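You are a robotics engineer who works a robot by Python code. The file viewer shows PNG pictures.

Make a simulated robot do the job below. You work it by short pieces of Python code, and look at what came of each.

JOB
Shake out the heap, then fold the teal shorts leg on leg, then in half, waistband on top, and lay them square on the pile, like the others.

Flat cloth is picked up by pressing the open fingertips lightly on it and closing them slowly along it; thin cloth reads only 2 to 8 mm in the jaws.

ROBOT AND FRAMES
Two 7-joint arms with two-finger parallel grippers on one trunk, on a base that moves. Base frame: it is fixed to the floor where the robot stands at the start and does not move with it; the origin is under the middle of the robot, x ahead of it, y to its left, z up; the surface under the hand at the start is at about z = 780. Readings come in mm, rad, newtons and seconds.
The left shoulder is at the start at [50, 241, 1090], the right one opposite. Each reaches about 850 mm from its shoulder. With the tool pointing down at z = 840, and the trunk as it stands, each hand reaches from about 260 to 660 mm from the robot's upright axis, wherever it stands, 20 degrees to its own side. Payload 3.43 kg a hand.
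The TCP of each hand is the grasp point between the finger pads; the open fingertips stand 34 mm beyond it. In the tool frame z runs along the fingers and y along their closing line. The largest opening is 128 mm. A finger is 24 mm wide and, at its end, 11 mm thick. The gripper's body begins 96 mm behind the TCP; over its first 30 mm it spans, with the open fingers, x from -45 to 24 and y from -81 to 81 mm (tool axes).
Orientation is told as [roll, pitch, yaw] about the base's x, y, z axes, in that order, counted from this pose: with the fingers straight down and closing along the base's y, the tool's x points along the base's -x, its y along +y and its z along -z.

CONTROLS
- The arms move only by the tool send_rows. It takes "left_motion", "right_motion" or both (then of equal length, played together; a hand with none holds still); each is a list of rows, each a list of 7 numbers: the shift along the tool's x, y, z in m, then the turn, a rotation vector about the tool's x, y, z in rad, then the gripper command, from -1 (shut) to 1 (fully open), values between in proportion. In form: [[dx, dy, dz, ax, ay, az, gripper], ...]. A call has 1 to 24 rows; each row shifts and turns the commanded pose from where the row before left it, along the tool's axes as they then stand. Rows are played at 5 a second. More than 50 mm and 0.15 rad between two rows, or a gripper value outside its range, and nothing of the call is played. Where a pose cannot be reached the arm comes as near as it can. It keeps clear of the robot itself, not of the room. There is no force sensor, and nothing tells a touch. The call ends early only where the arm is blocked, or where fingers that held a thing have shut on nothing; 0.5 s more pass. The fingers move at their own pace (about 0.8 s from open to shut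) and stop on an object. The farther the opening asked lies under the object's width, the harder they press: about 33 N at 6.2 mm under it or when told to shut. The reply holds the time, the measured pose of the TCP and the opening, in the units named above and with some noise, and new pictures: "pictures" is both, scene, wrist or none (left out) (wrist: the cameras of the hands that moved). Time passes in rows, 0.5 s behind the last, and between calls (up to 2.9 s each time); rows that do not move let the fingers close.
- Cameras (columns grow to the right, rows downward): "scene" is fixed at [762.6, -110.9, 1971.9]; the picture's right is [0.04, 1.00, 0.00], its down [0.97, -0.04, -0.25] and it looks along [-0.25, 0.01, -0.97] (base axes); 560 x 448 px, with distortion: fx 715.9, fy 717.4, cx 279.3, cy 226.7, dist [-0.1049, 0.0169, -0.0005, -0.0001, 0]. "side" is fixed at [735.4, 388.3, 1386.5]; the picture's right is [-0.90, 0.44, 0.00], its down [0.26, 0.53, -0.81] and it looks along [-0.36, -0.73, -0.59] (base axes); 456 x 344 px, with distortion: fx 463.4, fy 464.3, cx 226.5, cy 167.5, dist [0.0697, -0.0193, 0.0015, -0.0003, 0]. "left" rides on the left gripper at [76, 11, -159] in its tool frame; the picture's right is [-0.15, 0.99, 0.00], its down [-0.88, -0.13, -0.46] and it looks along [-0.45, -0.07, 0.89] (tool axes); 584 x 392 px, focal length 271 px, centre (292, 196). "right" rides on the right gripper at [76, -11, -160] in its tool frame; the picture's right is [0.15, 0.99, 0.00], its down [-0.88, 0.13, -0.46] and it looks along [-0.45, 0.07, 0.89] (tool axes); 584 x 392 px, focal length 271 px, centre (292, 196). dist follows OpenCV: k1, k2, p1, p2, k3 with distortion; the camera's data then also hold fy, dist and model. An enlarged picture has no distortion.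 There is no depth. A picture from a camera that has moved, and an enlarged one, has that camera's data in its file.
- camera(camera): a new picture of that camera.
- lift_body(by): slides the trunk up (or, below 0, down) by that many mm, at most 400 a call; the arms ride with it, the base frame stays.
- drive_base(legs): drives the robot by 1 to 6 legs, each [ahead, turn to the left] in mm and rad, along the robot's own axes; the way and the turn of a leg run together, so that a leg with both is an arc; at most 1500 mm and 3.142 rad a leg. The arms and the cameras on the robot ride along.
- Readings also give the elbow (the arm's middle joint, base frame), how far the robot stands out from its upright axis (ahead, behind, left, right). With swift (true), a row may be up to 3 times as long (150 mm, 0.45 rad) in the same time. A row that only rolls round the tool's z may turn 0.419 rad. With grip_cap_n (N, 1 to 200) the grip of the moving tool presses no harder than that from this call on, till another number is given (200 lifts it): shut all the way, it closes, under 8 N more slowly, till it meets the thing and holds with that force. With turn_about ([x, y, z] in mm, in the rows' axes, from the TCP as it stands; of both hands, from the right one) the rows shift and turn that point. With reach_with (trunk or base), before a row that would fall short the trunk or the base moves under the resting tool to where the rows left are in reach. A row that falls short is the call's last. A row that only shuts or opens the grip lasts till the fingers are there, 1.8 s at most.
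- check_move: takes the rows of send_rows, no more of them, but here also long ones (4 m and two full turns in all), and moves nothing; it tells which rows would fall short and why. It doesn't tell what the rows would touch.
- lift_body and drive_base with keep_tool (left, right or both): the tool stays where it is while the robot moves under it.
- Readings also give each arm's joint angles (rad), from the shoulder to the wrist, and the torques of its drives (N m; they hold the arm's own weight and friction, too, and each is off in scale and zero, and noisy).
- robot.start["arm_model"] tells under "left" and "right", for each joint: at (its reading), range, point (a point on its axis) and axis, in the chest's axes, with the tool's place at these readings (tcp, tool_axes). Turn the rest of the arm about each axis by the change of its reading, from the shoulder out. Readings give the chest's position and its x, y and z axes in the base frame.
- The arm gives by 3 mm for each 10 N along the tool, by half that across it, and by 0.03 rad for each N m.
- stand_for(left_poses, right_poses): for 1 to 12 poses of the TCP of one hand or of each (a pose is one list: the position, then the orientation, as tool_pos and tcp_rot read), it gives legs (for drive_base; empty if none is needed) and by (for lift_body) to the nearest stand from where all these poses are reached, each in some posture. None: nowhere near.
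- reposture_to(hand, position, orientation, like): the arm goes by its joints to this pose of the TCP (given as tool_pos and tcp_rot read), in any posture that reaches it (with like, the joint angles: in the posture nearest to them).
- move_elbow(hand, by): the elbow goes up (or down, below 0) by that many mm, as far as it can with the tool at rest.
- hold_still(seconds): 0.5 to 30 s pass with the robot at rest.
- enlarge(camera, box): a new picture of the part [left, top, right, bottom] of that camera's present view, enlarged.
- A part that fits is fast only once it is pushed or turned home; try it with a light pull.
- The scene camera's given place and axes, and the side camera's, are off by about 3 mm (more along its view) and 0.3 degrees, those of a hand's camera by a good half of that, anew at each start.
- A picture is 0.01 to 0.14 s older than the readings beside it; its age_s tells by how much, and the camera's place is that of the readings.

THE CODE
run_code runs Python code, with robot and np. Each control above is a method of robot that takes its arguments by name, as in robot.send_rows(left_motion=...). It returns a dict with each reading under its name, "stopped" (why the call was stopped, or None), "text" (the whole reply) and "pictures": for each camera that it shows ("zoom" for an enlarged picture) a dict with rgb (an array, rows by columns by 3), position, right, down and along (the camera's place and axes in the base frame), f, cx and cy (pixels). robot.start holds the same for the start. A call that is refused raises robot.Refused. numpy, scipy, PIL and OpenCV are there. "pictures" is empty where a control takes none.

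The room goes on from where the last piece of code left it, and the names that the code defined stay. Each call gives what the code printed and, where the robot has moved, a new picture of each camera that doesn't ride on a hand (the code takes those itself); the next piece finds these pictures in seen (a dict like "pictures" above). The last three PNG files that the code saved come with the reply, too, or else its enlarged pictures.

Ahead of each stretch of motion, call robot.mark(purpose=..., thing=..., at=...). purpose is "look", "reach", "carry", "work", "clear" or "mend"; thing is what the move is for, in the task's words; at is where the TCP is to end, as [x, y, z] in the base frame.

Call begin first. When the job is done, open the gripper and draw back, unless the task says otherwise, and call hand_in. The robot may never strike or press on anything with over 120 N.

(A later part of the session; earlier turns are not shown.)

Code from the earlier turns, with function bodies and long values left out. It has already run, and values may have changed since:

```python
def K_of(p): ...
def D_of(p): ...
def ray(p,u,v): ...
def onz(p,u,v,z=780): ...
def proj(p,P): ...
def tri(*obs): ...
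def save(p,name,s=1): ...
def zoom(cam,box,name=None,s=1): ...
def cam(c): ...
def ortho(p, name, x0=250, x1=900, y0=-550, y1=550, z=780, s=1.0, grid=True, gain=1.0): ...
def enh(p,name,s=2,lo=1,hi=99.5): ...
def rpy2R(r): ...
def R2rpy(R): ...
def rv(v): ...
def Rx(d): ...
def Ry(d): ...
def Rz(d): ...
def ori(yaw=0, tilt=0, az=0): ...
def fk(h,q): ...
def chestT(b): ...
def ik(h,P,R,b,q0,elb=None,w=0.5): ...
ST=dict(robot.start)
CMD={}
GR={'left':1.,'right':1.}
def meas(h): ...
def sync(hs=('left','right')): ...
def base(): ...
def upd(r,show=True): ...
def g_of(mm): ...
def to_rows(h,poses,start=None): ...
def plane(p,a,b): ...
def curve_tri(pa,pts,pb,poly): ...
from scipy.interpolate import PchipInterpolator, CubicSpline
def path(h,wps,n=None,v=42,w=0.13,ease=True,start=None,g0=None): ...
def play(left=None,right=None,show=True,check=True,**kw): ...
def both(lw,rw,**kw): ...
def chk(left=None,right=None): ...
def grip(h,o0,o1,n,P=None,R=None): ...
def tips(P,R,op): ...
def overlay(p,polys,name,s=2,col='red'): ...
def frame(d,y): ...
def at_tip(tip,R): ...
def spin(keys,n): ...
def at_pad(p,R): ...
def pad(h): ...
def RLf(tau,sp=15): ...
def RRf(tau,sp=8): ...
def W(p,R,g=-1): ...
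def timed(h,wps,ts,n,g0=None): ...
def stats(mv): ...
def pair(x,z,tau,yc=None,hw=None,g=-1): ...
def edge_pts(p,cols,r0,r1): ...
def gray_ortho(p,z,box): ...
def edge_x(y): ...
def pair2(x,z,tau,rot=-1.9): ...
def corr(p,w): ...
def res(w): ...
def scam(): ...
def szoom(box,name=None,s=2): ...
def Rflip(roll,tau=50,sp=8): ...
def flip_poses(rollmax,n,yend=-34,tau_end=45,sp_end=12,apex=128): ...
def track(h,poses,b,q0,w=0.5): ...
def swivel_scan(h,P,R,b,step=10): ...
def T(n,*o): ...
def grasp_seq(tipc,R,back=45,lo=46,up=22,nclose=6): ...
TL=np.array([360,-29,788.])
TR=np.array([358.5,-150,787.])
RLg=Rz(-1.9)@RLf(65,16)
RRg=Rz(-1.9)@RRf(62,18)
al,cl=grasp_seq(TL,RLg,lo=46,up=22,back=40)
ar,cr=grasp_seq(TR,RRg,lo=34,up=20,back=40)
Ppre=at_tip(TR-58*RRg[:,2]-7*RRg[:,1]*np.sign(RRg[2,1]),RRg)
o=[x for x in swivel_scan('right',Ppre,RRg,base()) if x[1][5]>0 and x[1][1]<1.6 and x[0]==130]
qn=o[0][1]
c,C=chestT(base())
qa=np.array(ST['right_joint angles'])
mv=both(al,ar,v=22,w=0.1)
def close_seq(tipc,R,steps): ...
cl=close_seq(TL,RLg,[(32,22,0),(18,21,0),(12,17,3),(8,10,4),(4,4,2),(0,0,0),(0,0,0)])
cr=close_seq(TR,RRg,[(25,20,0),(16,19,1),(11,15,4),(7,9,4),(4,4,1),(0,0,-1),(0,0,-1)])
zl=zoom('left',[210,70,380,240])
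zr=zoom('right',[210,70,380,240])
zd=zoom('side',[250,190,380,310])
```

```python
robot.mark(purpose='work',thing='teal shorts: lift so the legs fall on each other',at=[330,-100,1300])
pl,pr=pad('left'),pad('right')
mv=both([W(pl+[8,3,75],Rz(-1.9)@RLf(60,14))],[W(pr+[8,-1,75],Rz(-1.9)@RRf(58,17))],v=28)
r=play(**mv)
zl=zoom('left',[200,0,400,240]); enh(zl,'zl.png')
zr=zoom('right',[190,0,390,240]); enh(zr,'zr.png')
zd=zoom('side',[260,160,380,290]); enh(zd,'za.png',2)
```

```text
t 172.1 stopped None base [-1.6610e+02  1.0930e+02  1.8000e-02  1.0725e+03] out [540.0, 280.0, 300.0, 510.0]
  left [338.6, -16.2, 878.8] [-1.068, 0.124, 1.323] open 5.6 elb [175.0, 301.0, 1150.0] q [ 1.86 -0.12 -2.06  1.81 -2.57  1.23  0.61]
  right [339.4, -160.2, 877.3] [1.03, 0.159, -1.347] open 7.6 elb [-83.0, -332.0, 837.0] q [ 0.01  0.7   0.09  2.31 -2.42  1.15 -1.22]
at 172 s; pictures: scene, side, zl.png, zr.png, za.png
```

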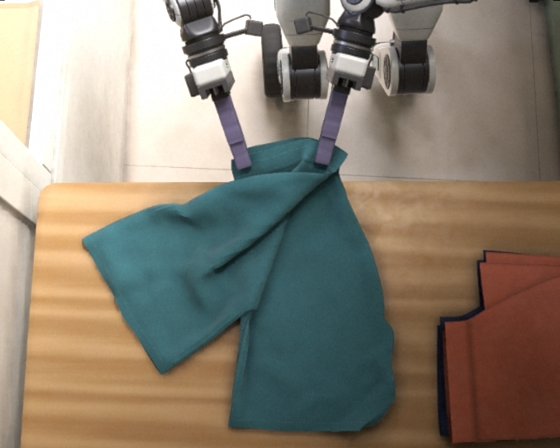

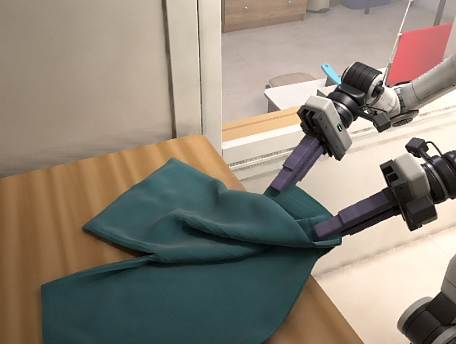

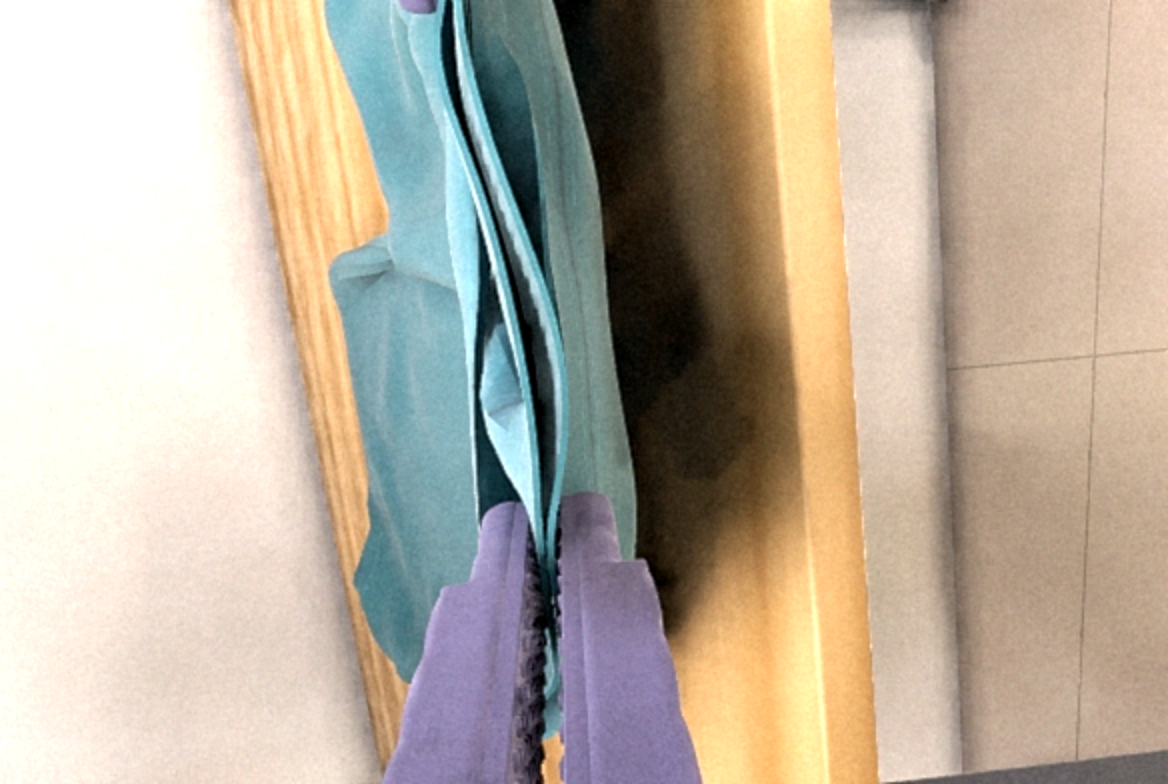

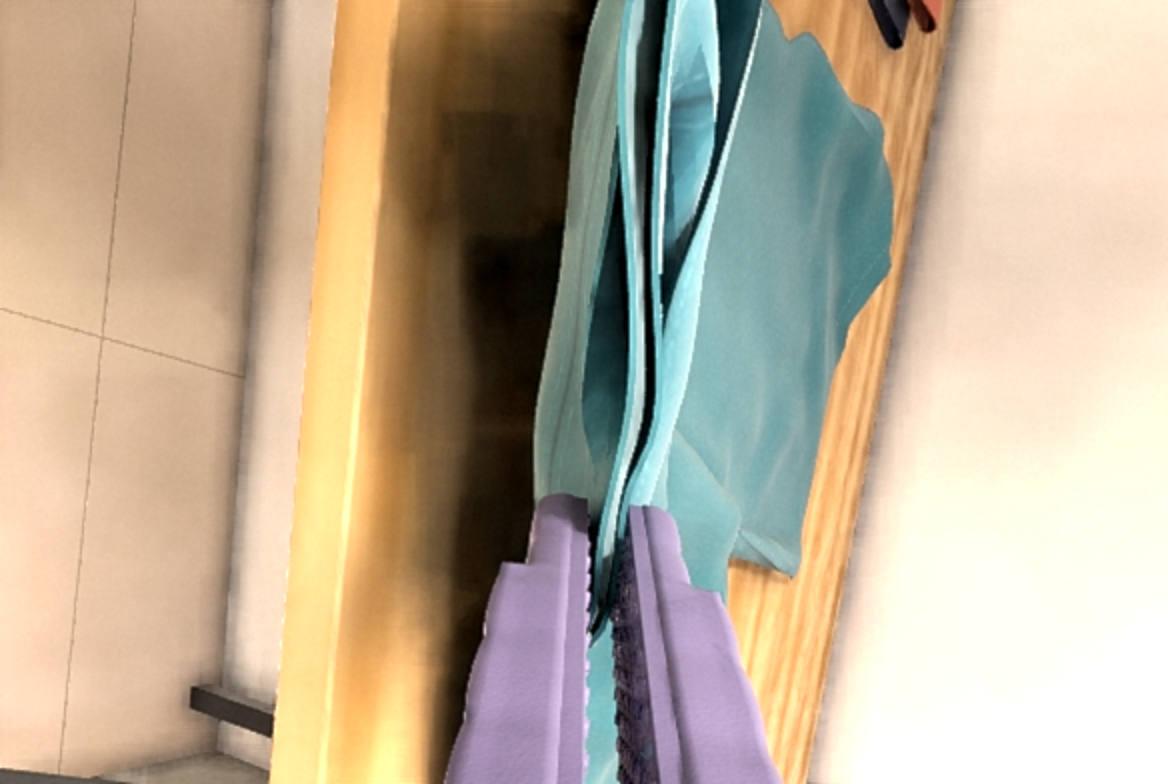

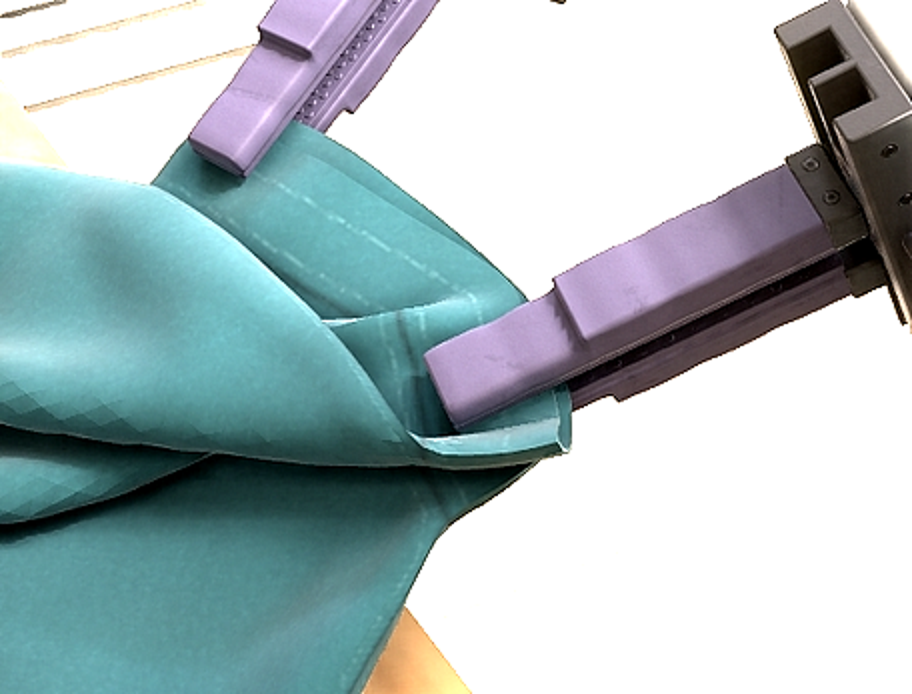

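```python
DY=float(np.linalg.norm(pad('left')-pad('right'))); print(DY,pad('left'),pad('right'))
def duo(x,y,z,tau,rot=-1.9,dy=None,sl=13,sr=17):
    Rr=Rz(rot); c=np.array([x,y,z],float); h=(DY if dy is None else dy)/2
    return W(c+Rr@[0,h,0],Rr@RLf(tau,sl)),W(c+Rr@[0,-h,0],Rr@RRf(tau,sr))
def duo_path(keys,**kw):
    ps=[duo(*k) for k in keys]; return both([p[0] for p in ps],[p[1] for p in ps],**kw)
mv=duo_path([(400,-55,1060,58),(445,-5,1300,62)],v=40); stats(mv); chk(**mv)
```

```text
134.6732832795903 [353.35311988 -20.82570028 869.9061947 ] [ 352.90772954 -155.49608964  869.14390382]
left 13 max step 37.4 0.01
right 13 max step 37.3 0.01
dist [134, 134, 134, 134, 134, 134, 134, 134, 134, 134, 134, 134, 134]
every row is in reach
at 172 s; pictures: scene, side
```

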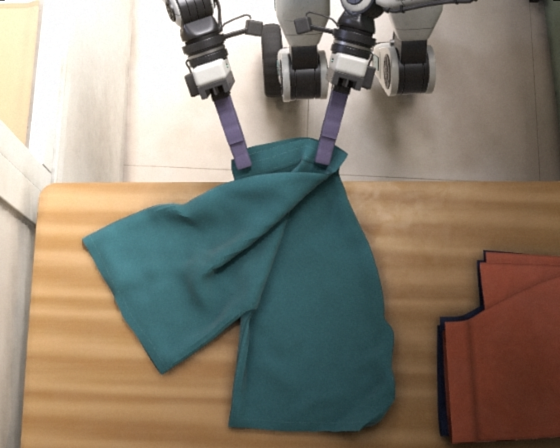

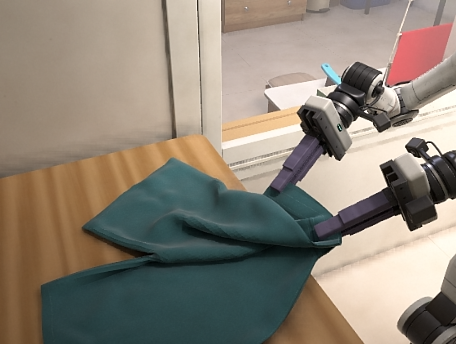

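```python
mv=duo_path([(395,-82,1060,58),(430,-62,1220,60),(445,-15,1305,62)],v=40); stats(mv)
r=play(**mv)
L2=cam('left'); save(L2,'l.png',2); R3=cam('right'); save(R3,'r.png',2)
```

```text
left 13 max step 39.2 0.014
right 13 max step 39.1 0.014
dist [134, 134, 134, 134, 134, 134, 134, 134, 134, 134, 134, 134, 134]
t 175.2 stopped None base [-1.6610e+02  1.0930e+02  1.8000e-02  1.0747e+03] out [630.0, 280.0, 300.0, 440.0]
  left [430.9, 57.1, 1313.4] [-1.091, 0.11, 1.335] open 5.6 elb [100.0, 356.0, 1292.0] q [ 2.35  0.07 -1.55  1.06 -1.68  1.2  -0.62]
  right [428.1, -86.8, 1312.0] [1.096, 0.14, -1.342] open 7.6 elb [166.0, -254.0, 1144.0] q [ 1.76  0.46 -0.5   1.45 -2.23  1.76 -1.08]
at 176 s; pictures: scene, side, l.png, r.png
```

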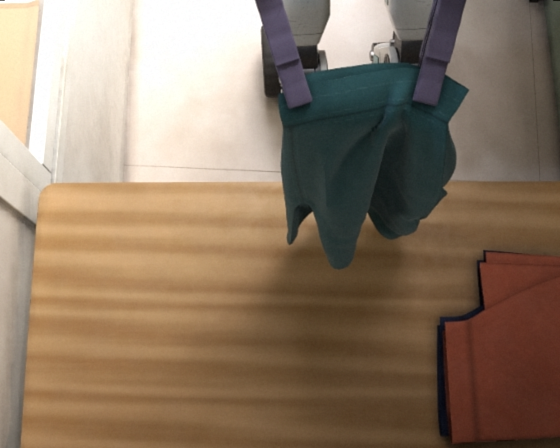

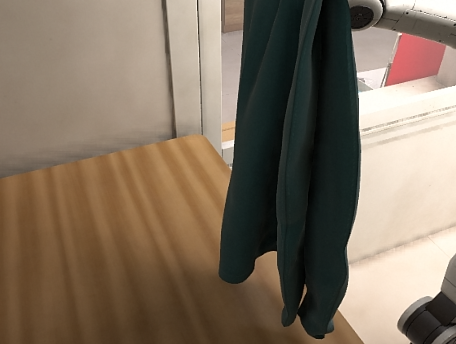

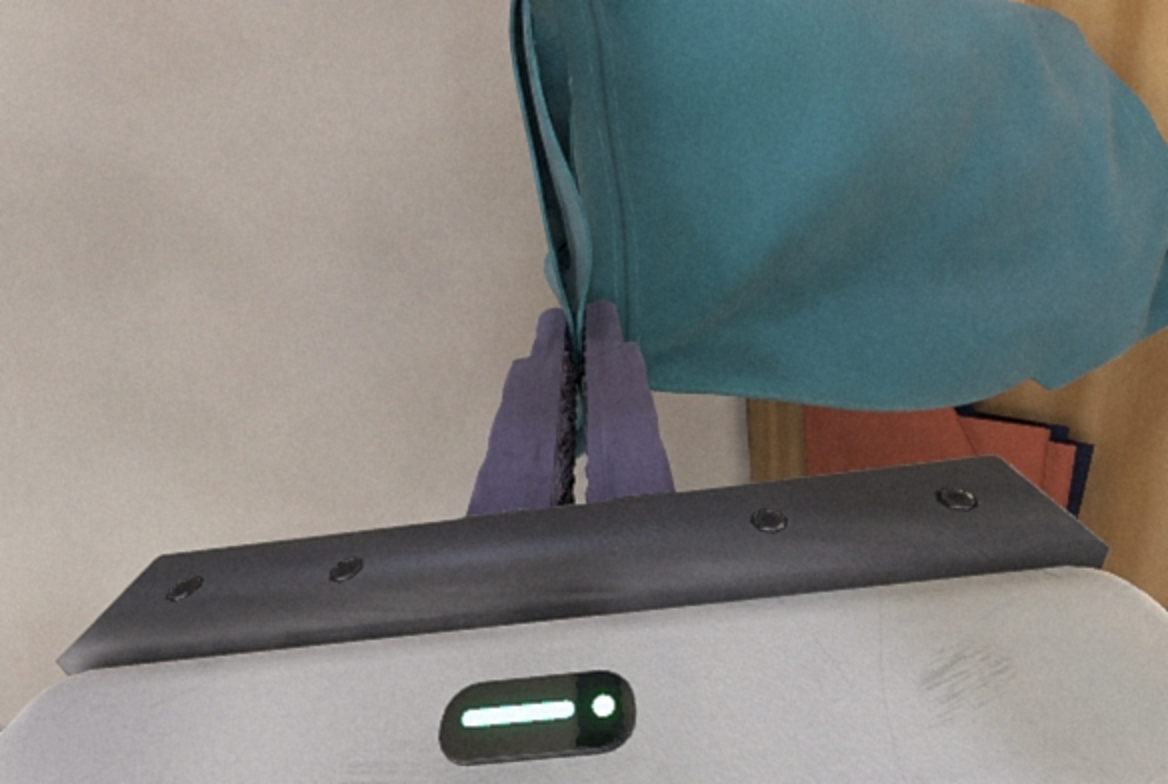

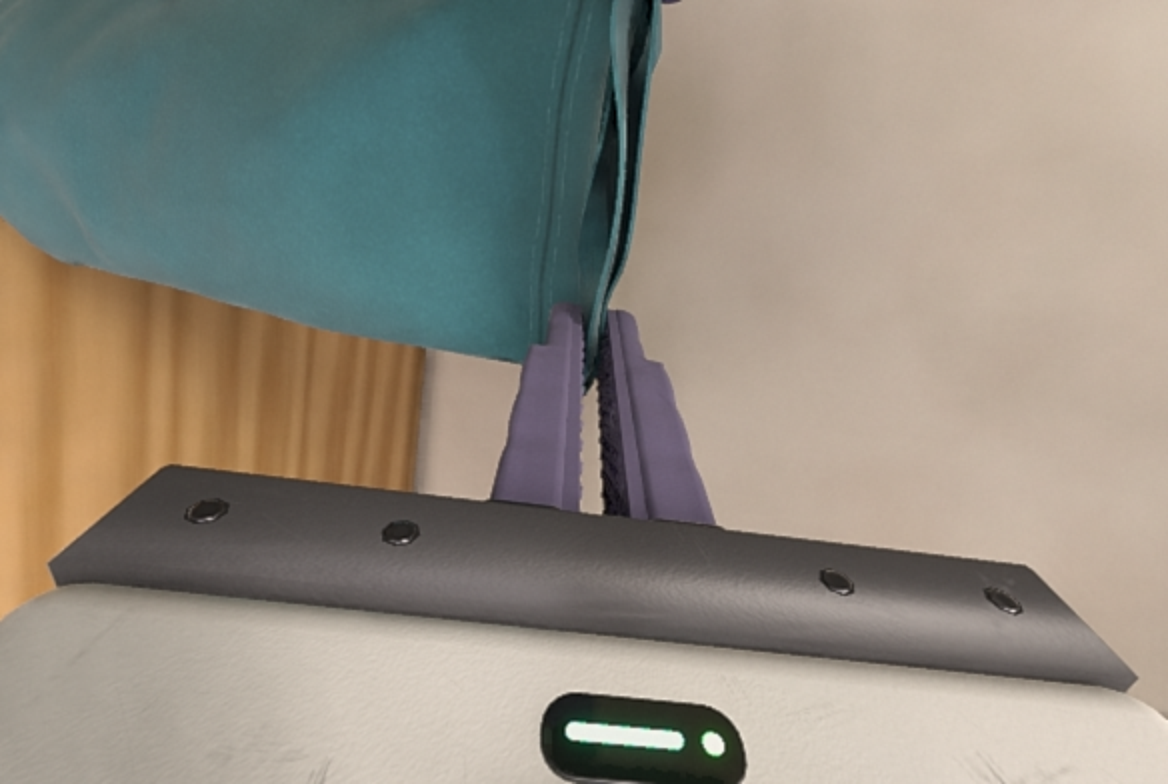

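```python
zs=szoom([265,50,485,280],'z.png',2)
zd=zoom('side',[200,170,380,344]); enh(zd,'za.png',2)
zl=zoom('left',[440,0,584,200]); enh(zl,'zl.png')
```

```text
at 180 s; pictures: z.png, za.png, zl.png
```

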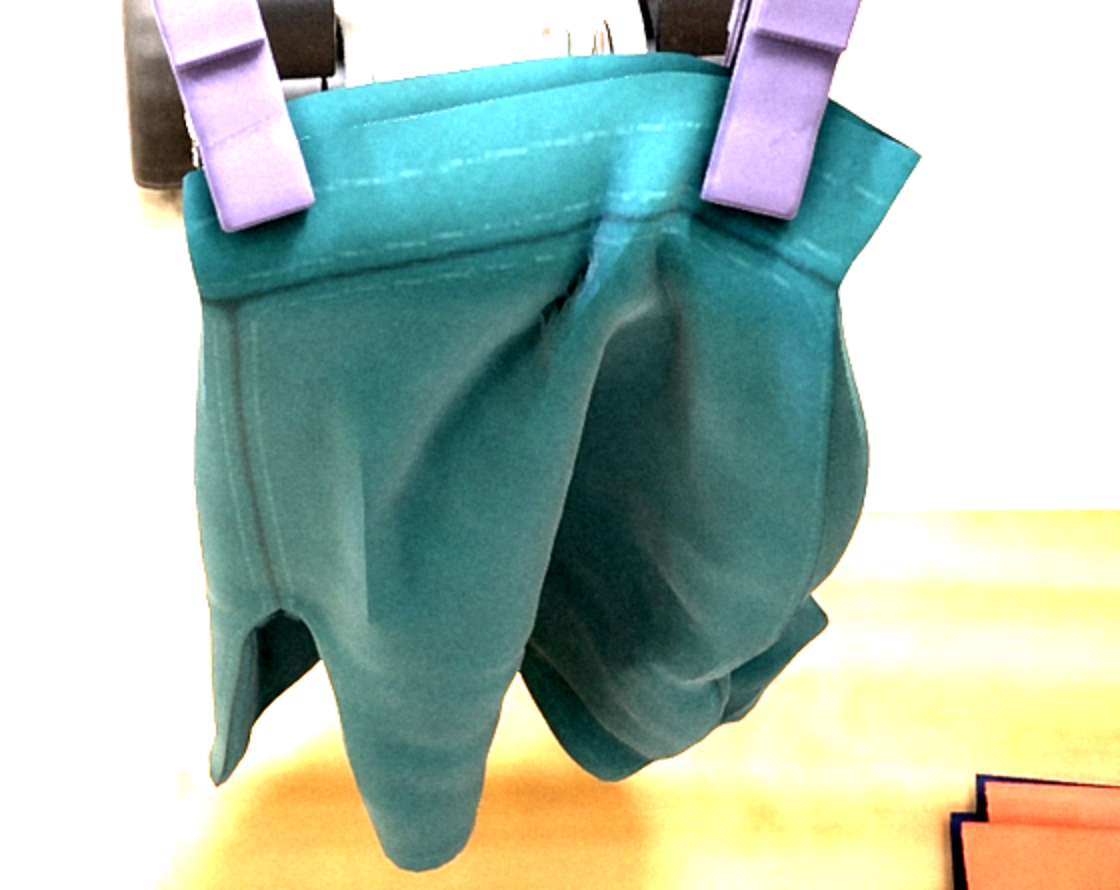

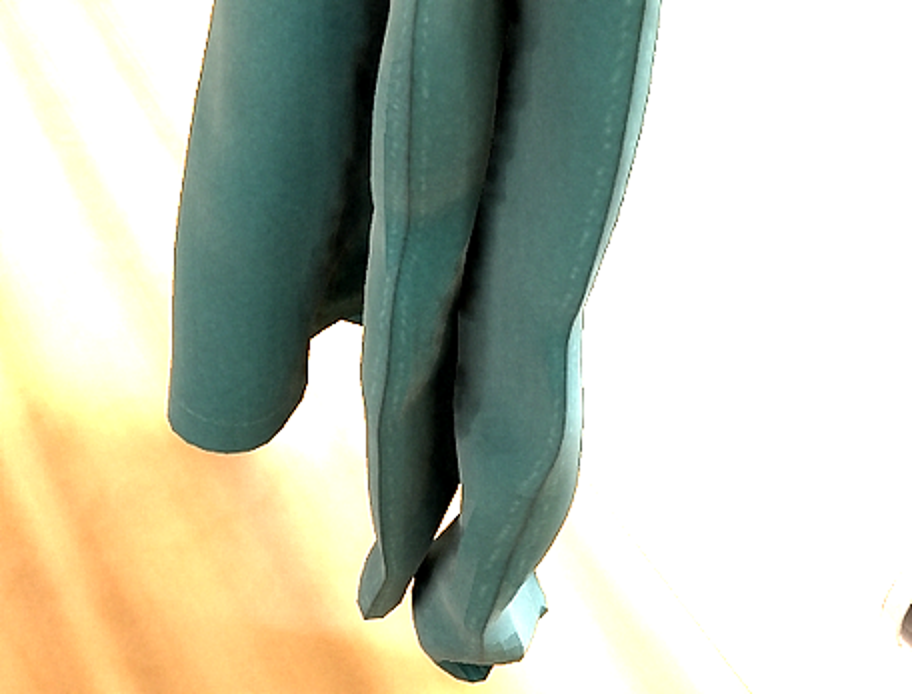

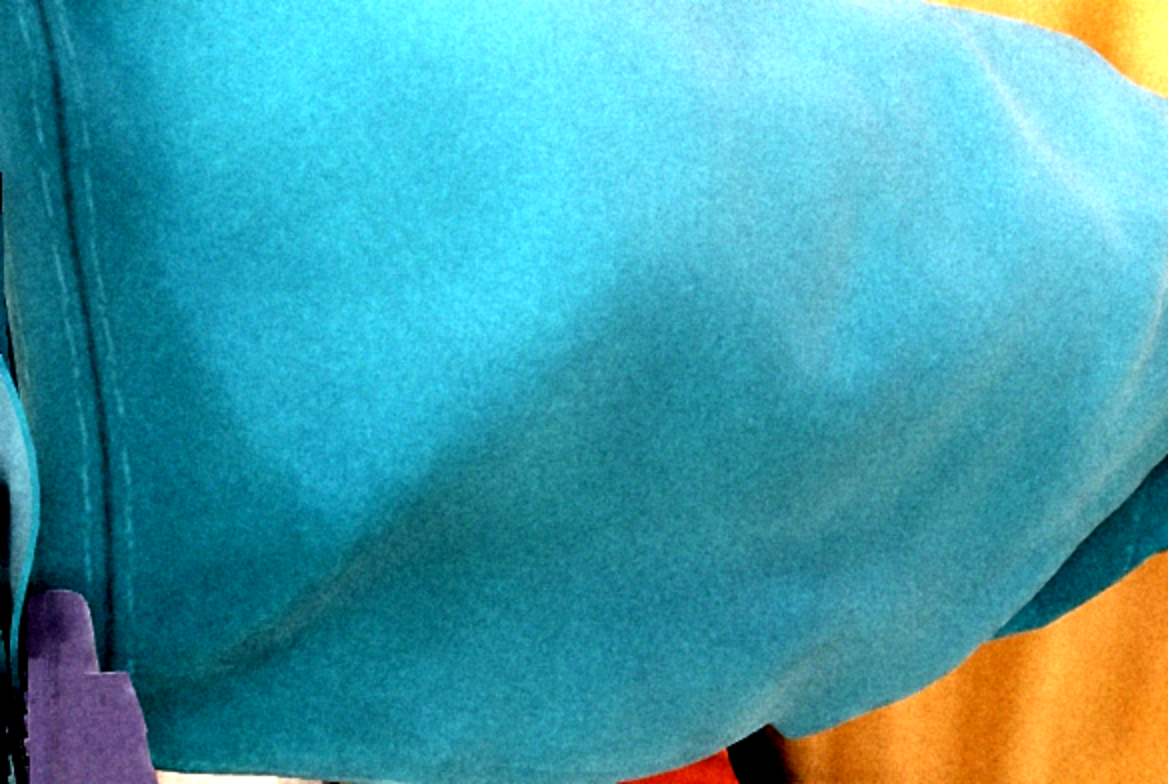

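```python
zd=zoom('side',[275,280,350,344]); enh(zd,'za.png',2.4,lo=0.5,hi=99.8)
zs=szoom([375,165,460,250],'z.png',2)
```

```text
at 181 s; pictures: za.png, z.png
```

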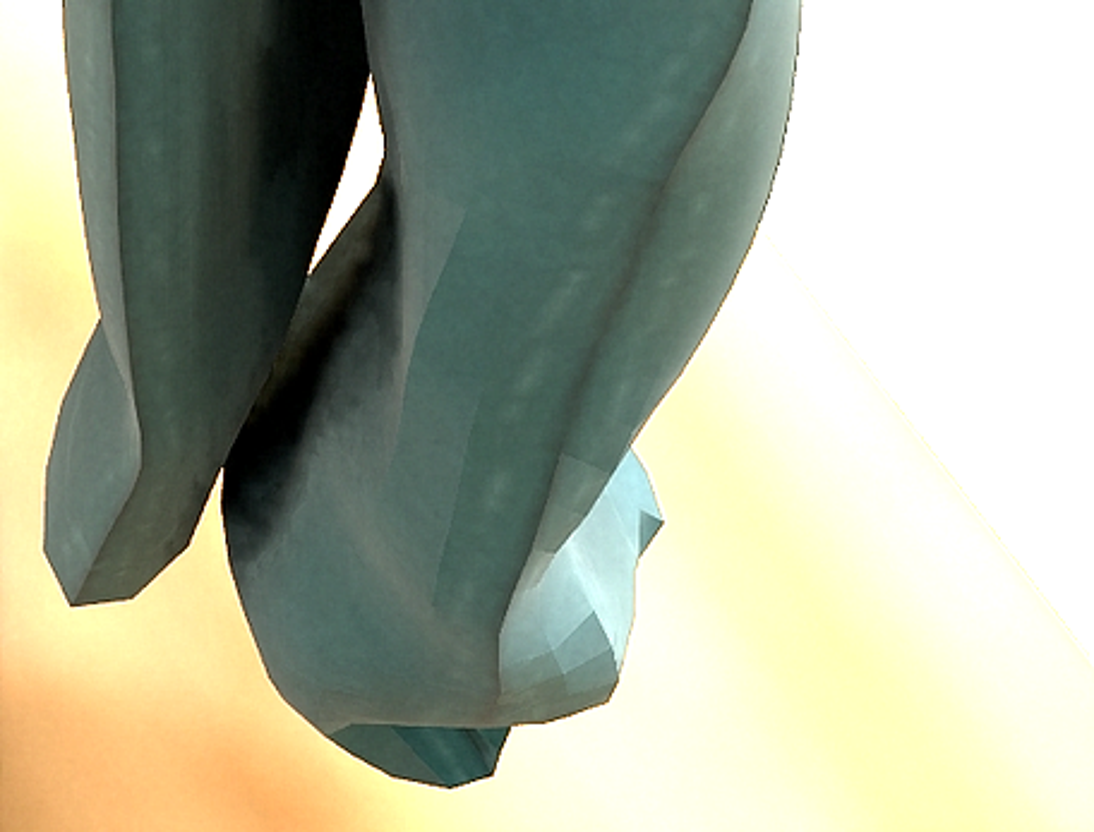

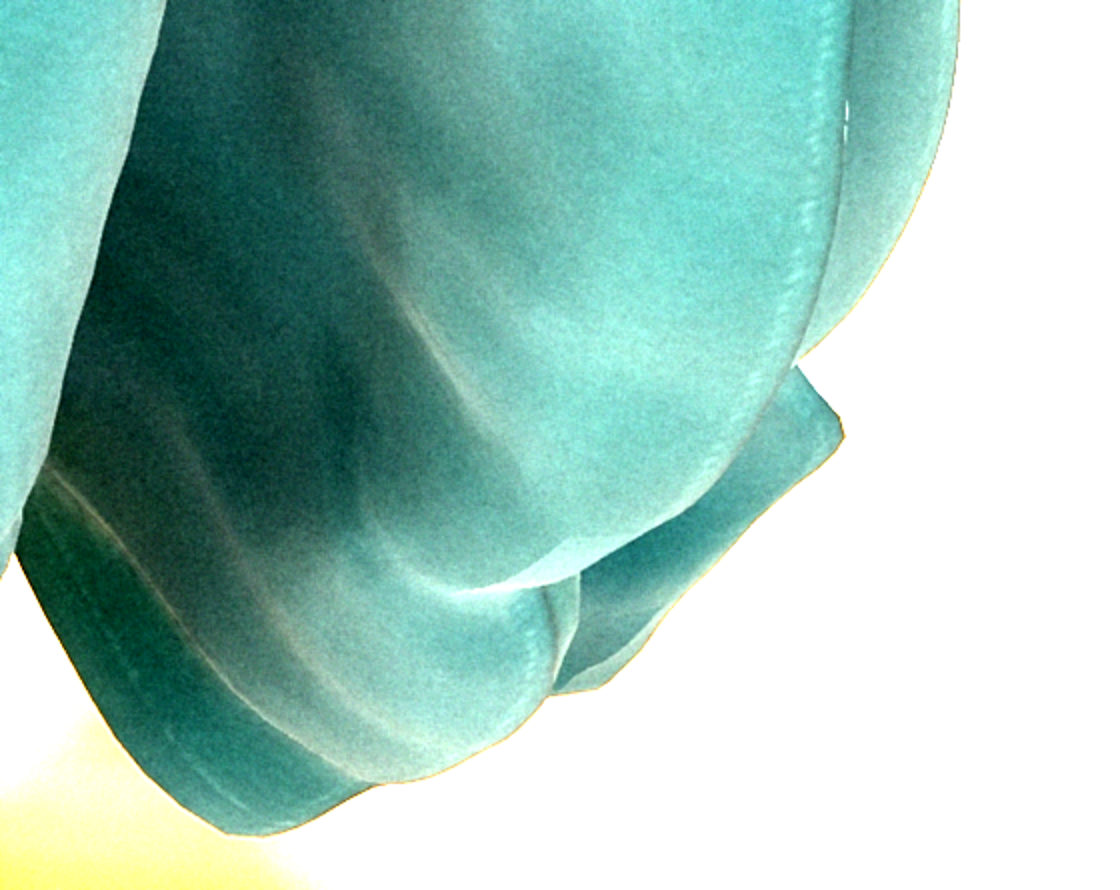

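```python
def tipof(h): return CMD[h][0]+27*CMD[h][1][:,2]
DT=float(np.linalg.norm(tipof('left')-tipof('right'))); print(DT)
def duo2(x,y,z,tl,tr,sl=-5,sr=9,rot=-1.9,dt=None,roll=0):
    Rr=Rz(rot)@Rx(roll); c=np.array([x,y,z],float); h=((DT+2) if dt is None else dt)/2
    Rl_=Rr@RLf(tl,sl); Rr_=Rr@RRf(tr,sr)
    return (c+Rr@[0,h,0]-27*Rl_[:,2],Rl_,-1),(c+Rr@[0,-h,0]-27*Rr_[:,2],Rr_,-1)
def duo2_path(keys,**kw):
    ps=[duo2(*k) for k in keys]; return both([p[0] for p in ps],[p[1] for p in ps],**kw)
def camdist(mv): return [int(np.linalg.norm(a[0]+a[1]@[76,11,-159]-b_[0]-b_[1]@[76,-11,-160])) for a,b_ in zip(mv['left'],mv['right'])]
mv=duo2_path([(410,-10,1300,66,42,9,15),(345,-5,1270,62,34)],v=25,w=0.08); stats(mv); print(camdist(mv)); chk(**mv)
```

```text
129.5001816947481
left 9 max step 16.0 0.05
right 9 max step 26.1 0.071
dist [135, 138, 139, 140, 140, 139, 137, 133, 132]
[78, 82, 91, 98, 104, 107, 103, 96, 93]
every row is in reach
at 181 s; pictures: scene, side
```

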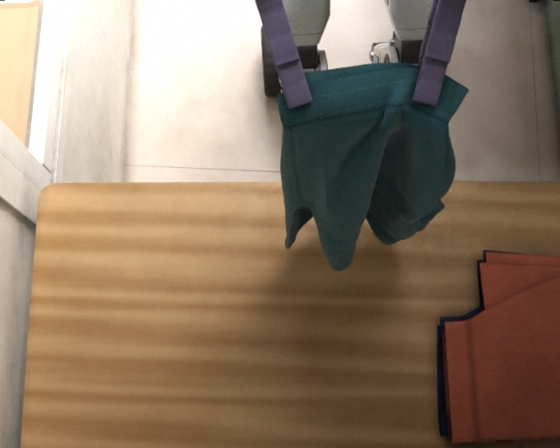

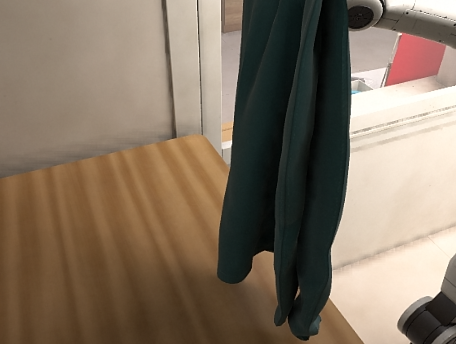

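```python
CUR=dict(x=float((tipof('left')+tipof('right'))[0]/2),y=float((tipof('left')+tipof('right'))[1]/2),z=float((tipof('left')+tipof('right'))[2]/2),tl=62,tr=62,sl=13,sr=17,rot=-1.9,dt=DT,roll=0)
def duo3(keys,v=35,w=6.5,n=None,cur=None):
    cur=dict(CUR if cur is None else cur); names=list(cur); K=[[cur[k] for k in names]]
    for k in keys: cur.update(k); K.append([cur[a] for a in names])
    K=np.array(K,float); dd=np.diff(K,axis=0)
    ang=[names.index(a) for a in('tl','tr','sl','sr','rot','roll')]
    T=np.concatenate([[0],np.cumsum(np.maximum(np.linalg.norm(dd[:,:3],axis=1)/v,np.linalg.norm(dd[:,ang],axis=1)/w))])
    n=n or int(np.ceil(T[-1]))+1; wt=np.ones(n); wt[0]=wt[-1]=.5
    f=PchipInterpolator(T,K); ps=[duo2(**dict(zip(names,f(t)))) for t in np.minimum(np.cumsum(wt)/wt.sum()*T[-1],T[-1])]
    return dict(left=[p[0] for p in ps],right=[p[1] for p in ps]),cur
mv,nxt=duo3([dict(x=425,y=-10,z=1296,tl=64,tr=42,sl=8,sr=15,dt=DT+1),dict(x=385,y=-5,z=1290,tl=60,tr=33,sl=-6,sr=8,dt=DT+2)],w=6)
stats(mv); print(camdist(mv))
robot.mark(purpose='work',thing='teal shorts: straighten the hanging legs',at=[float(v) for v in mv['right'][-1][0]])
r=play(**mv)
if r: CUR=nxt
zs=szoom([255,0,500,250],'z.png',2)
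L2=cam('left'); save(L2,'l.png',1.5)
```

```text
left 8 max step 12.9 0.093
right 8 max step 12.7 0.108
dist [134, 134, 134, 134, 134, 133, 132, 131]
[80, 84, 89, 93, 95, 93, 90, 91]
t 183.3 stopped None base [-1.6610e+02  1.0930e+02  1.8000e-02  1.0733e+03] out [560.0, 280.0, 300.0, 410.0]
  left [361.7, 59.2, 1303.1] [-1.052, -0.045, 1.632] open 5.6 elb [61.0, 309.0, 1321.0] q [ 2.51 -0.08 -1.63  1.1  -1.67  1.53 -0.4 ]
  right [368.3, -72.8, 1311.8] [0.581, 0.12, -1.522] open 7.0 elb [119.0, -224.0, 1261.0] q [ 2.22  0.38 -1.03  0.96 -1.75  2.01 -0.94]
at 184 s; pictures: scene, side, z.png, l.png
```

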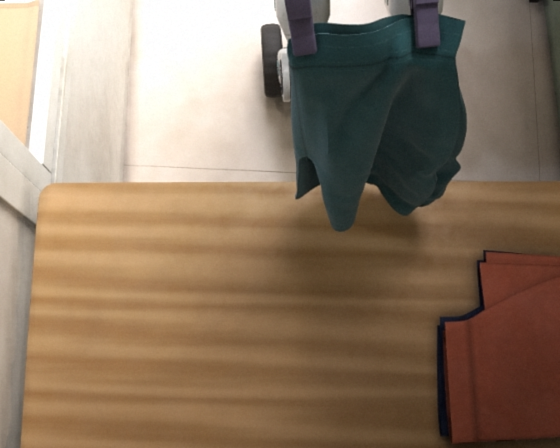

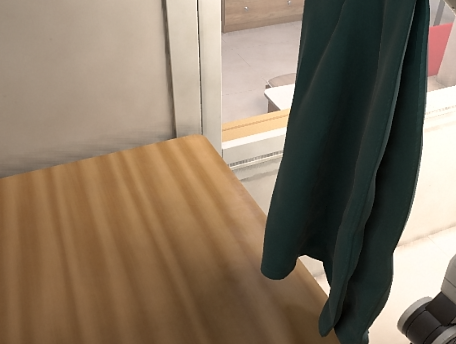

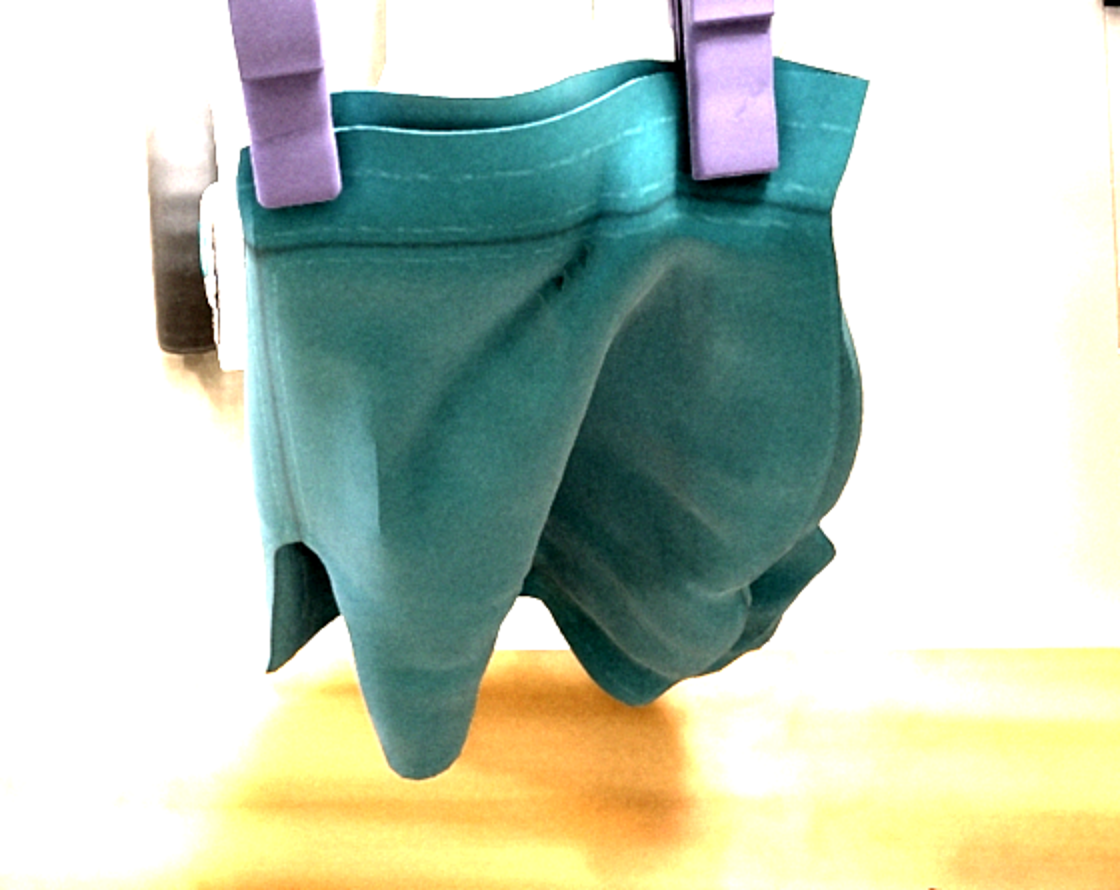

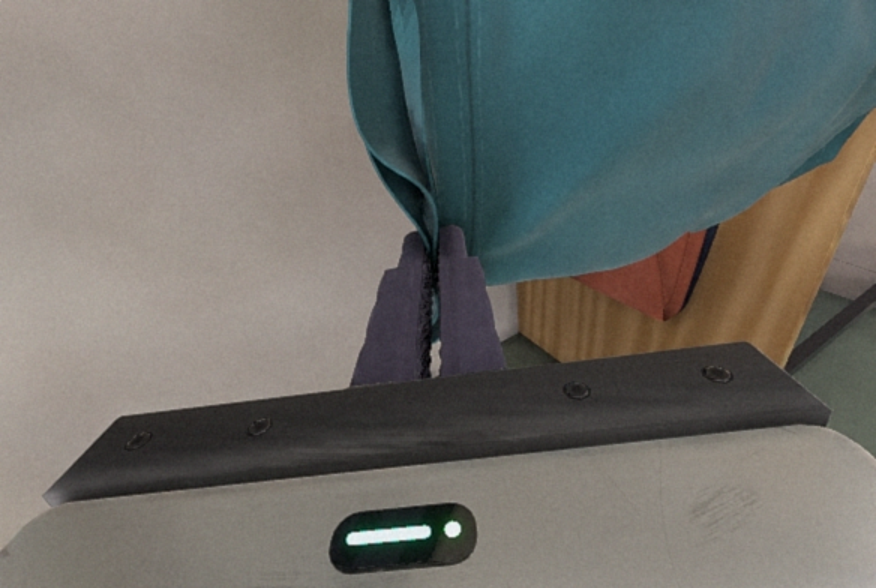

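```python
for tl,tr in((48,22),(42,16),(36,10)):
    mv,nxt=duo3([dict(x=315,y=-45,z=1235,tl=52,tr=26),dict(x=305,y=-75,z=1030,tl=tl,tr=tr)],v=38)
    print(tl,min(camdist(mv)),len(mv['left']),end=' '); chk(**mv)
```

```text
48 87 10 every row is in reach
42 87 10 every row is in reach
36 86 10 every row is in reach
at 187 s; pictures: scene, side
```

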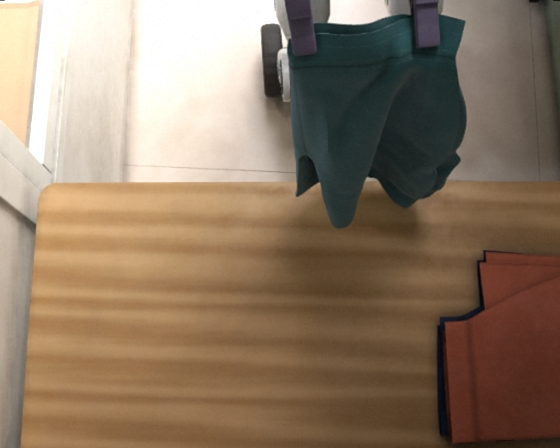

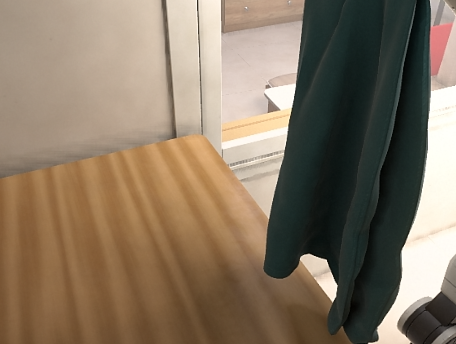

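```python
print(CUR, CMD, GR)
save(cam('side'),'side.png',2); save(cam('scene'),'scene.png',2)
```

```text
{'x': 385, 'y': -5, 'z': 1290, 'tl': 60, 'tr': 33, 'sl': -6, 'sr': 8, 'rot': -1.9, 'dt': 131.5001816947481, 'roll': 0} {'left': (array([ 363.84457508,   58.66423581, 1303.42604559]), array([[ 0.05750098, -0.49972511,  0.86427337],
       [-0.99697647,  0.01657759,  0.07591506],
       [-0.05226423, -0.8660254 , -0.49726095]])), 'right': (array([ 368.14132028,  -73.98673985, 1312.42373446]), array([[-0.04292492,  0.83820948,  0.54365643],
       [ 0.99223677, -0.02780627,  0.12121472],
       [ 0.11672038,  0.54463904, -0.83050868]]))} {'left': -1, 'right': -1}
at 190 s; pictures: side.png, scene.png
```

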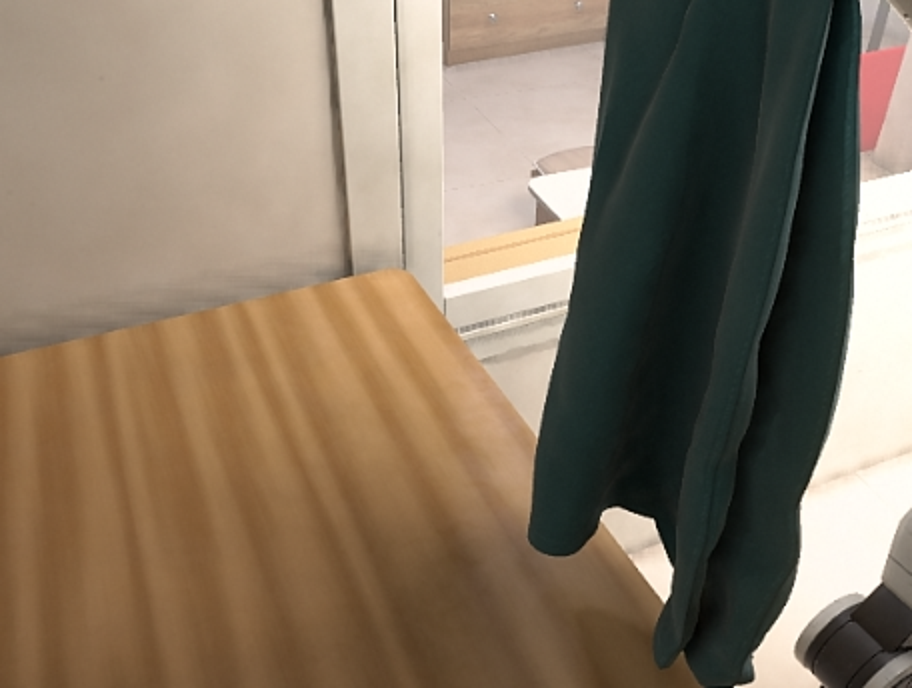

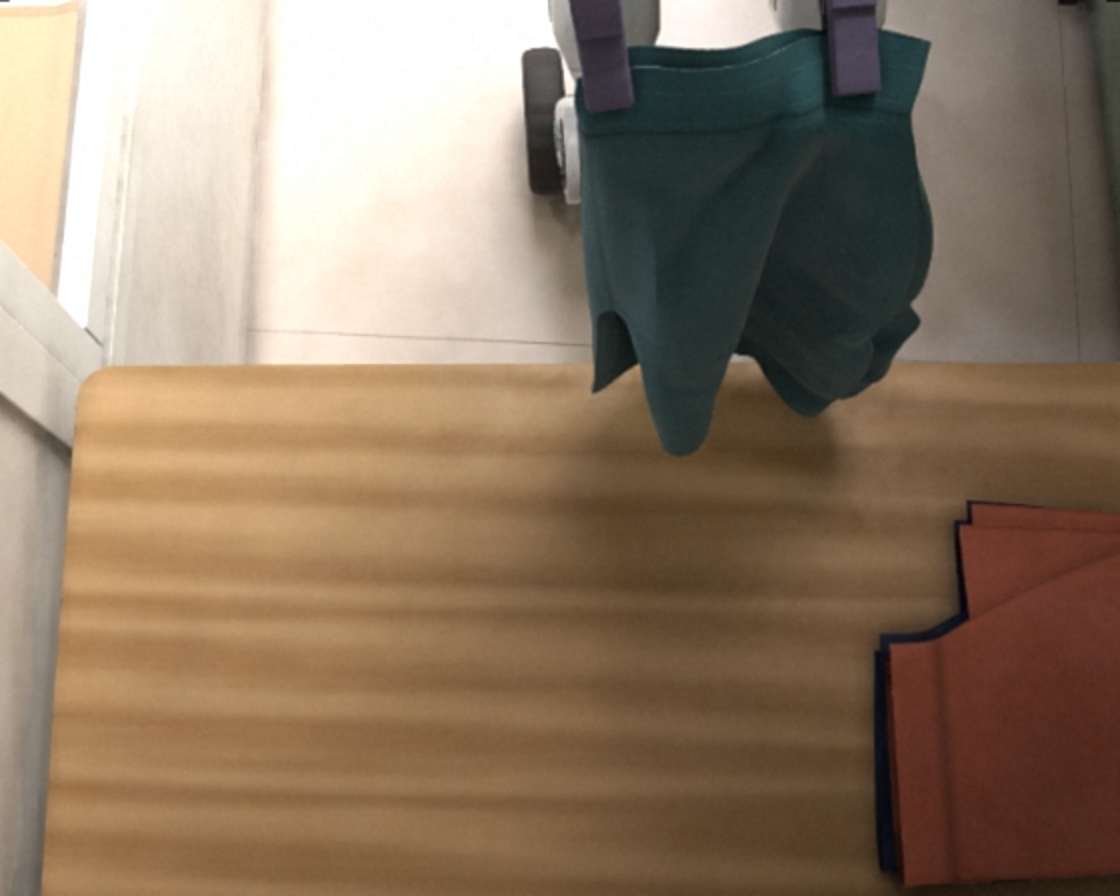

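```python
mv,nxt=duo3([dict(x=315,y=-45,z=1235,tl=52,tr=26),dict(x=305,y=-75,z=1030,tl=48,tr=22)],v=38)
stats(mv); print(camdist(mv)); chk(**mv)
```

```text
left 10 max step 40.1 0.057
right 10 max step 40.1 0.049
dist [131, 131, 131, 131, 131, 131, 131, 131, 131, 131]
[90, 88, 88, 87, 87, 87, 87, 87, 87, 87]
every row is in reach
at 190 s; pictures: scene, side
```

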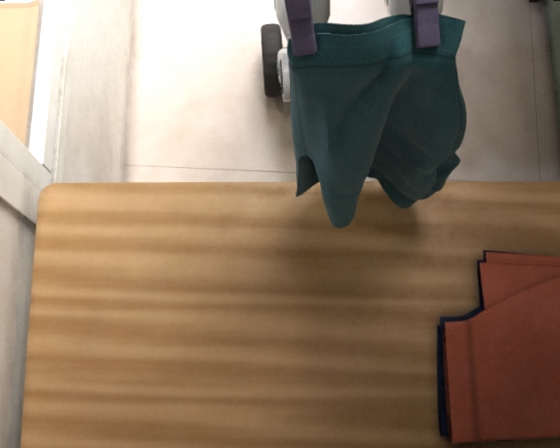

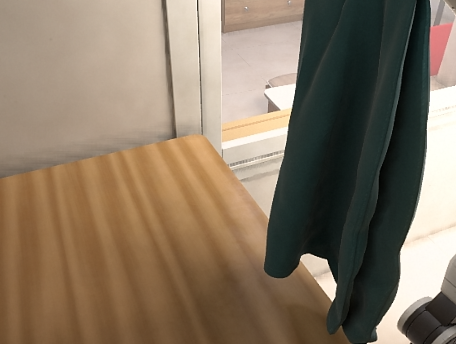

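```python
for keys in ([dict(x=292,y=-45,z=1265,tl=45,tr=19),dict(x=278,y=-75,z=1030,tl=40,tr=14)],
             [dict(x=285,y=-45,z=1265,tl=42,tr=16),dict(x=272,y=-75,z=1030,tl=36,tr=10)],
             [dict(x=295,y=-45,z=1262,tl=48,tr=22),dict(x=285,y=-75,z=1030,tl=44,tr=18)]):
    mv,nxt=duo3(keys,v=36)
    print(camdist(mv)); chk(**mv)
p=scam(); q=cam('side')
print(T('pleat',(p,685,452),(q,552,553)))
```

```text
[90, 89, 88, 87, 87, 87, 87, 87, 87, 87, 87]
every row is in reach
[90, 89, 88, 88, 87, 87, 87, 87, 87, 87, 87, 87]
left hand would fall short: row 5, 6 (row 5: the arm would meet the robot's body; short by 6.0 mm and 0.017 rad; another posture of the arm reaches the last pose; with reach_with the robot looks for a place from which the rows are in reach)
[90, 89, 88, 87, 87, 87, 87, 87, 87, 87, 87]
every row is in reach
pleat [466.7   3.5 849.3] [2.9 2.9]
[466.65946417   3.52565268 849.27279031]
at 190 s; pictures: scene, side
```

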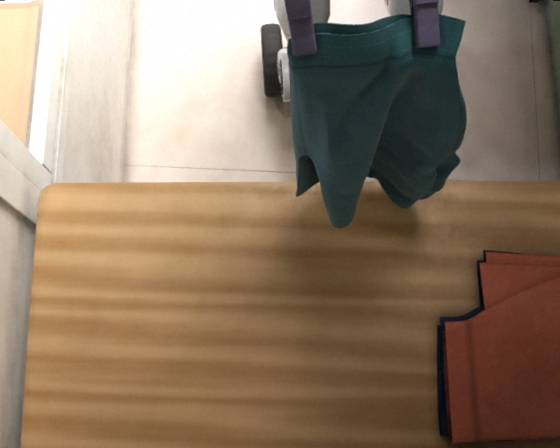

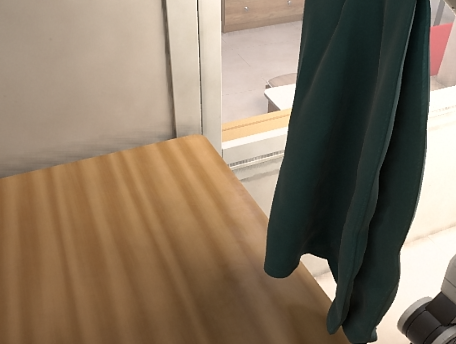

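```python
mv,nxt=duo3([dict(x=292,y=-45,z=1265,tl=45,tr=19),dict(x=278,y=-75,z=1030,tl=40,tr=14)],v=36)
robot.mark(purpose='work',thing='teal shorts: hang the legs in front of the table edge to draw them flat',at=[278,-75,1030])
r=play(**mv)
if r is not None and not r['stopped']: CUR=nxt
print(CUR)
save(cam('left'),'l.png',1.5); save(cam('right'),'r.png',1.5)
szoom([180,60,460,280],'z.png',1.5)
```

```text
t 193.3 stopped None base [-1.6610e+02  1.0930e+02  1.8000e-02  1.0731e+03] out [470.0, 280.0, 300.0, 570.0]
  left [262.1, -11.4, 1050.8] [-0.707, -0.077, 1.608] open 5.6 elb [114.0, 269.0, 1259.0] q [ 2.25 -0.22 -1.62  1.51 -1.59  1.59  0.12]
  right [269.4, -144.0, 1055.0] [0.246, 0.138, -1.569] open 7.0 elb [20.0, -388.0, 1190.0] q [ 2.35  1.05 -1.82  1.9  -1.17  1.59 -0.67]
{'x': 278, 'y': -75, 'z': 1030, 'tl': 40, 'tr': 14, 'sl': -6, 'sr': 8, 'rot': -1.9, 'dt': 131.5001816947481, 'roll': 0}
at 194 s; pictures: scene, side, l.png, r.png, z.png
```

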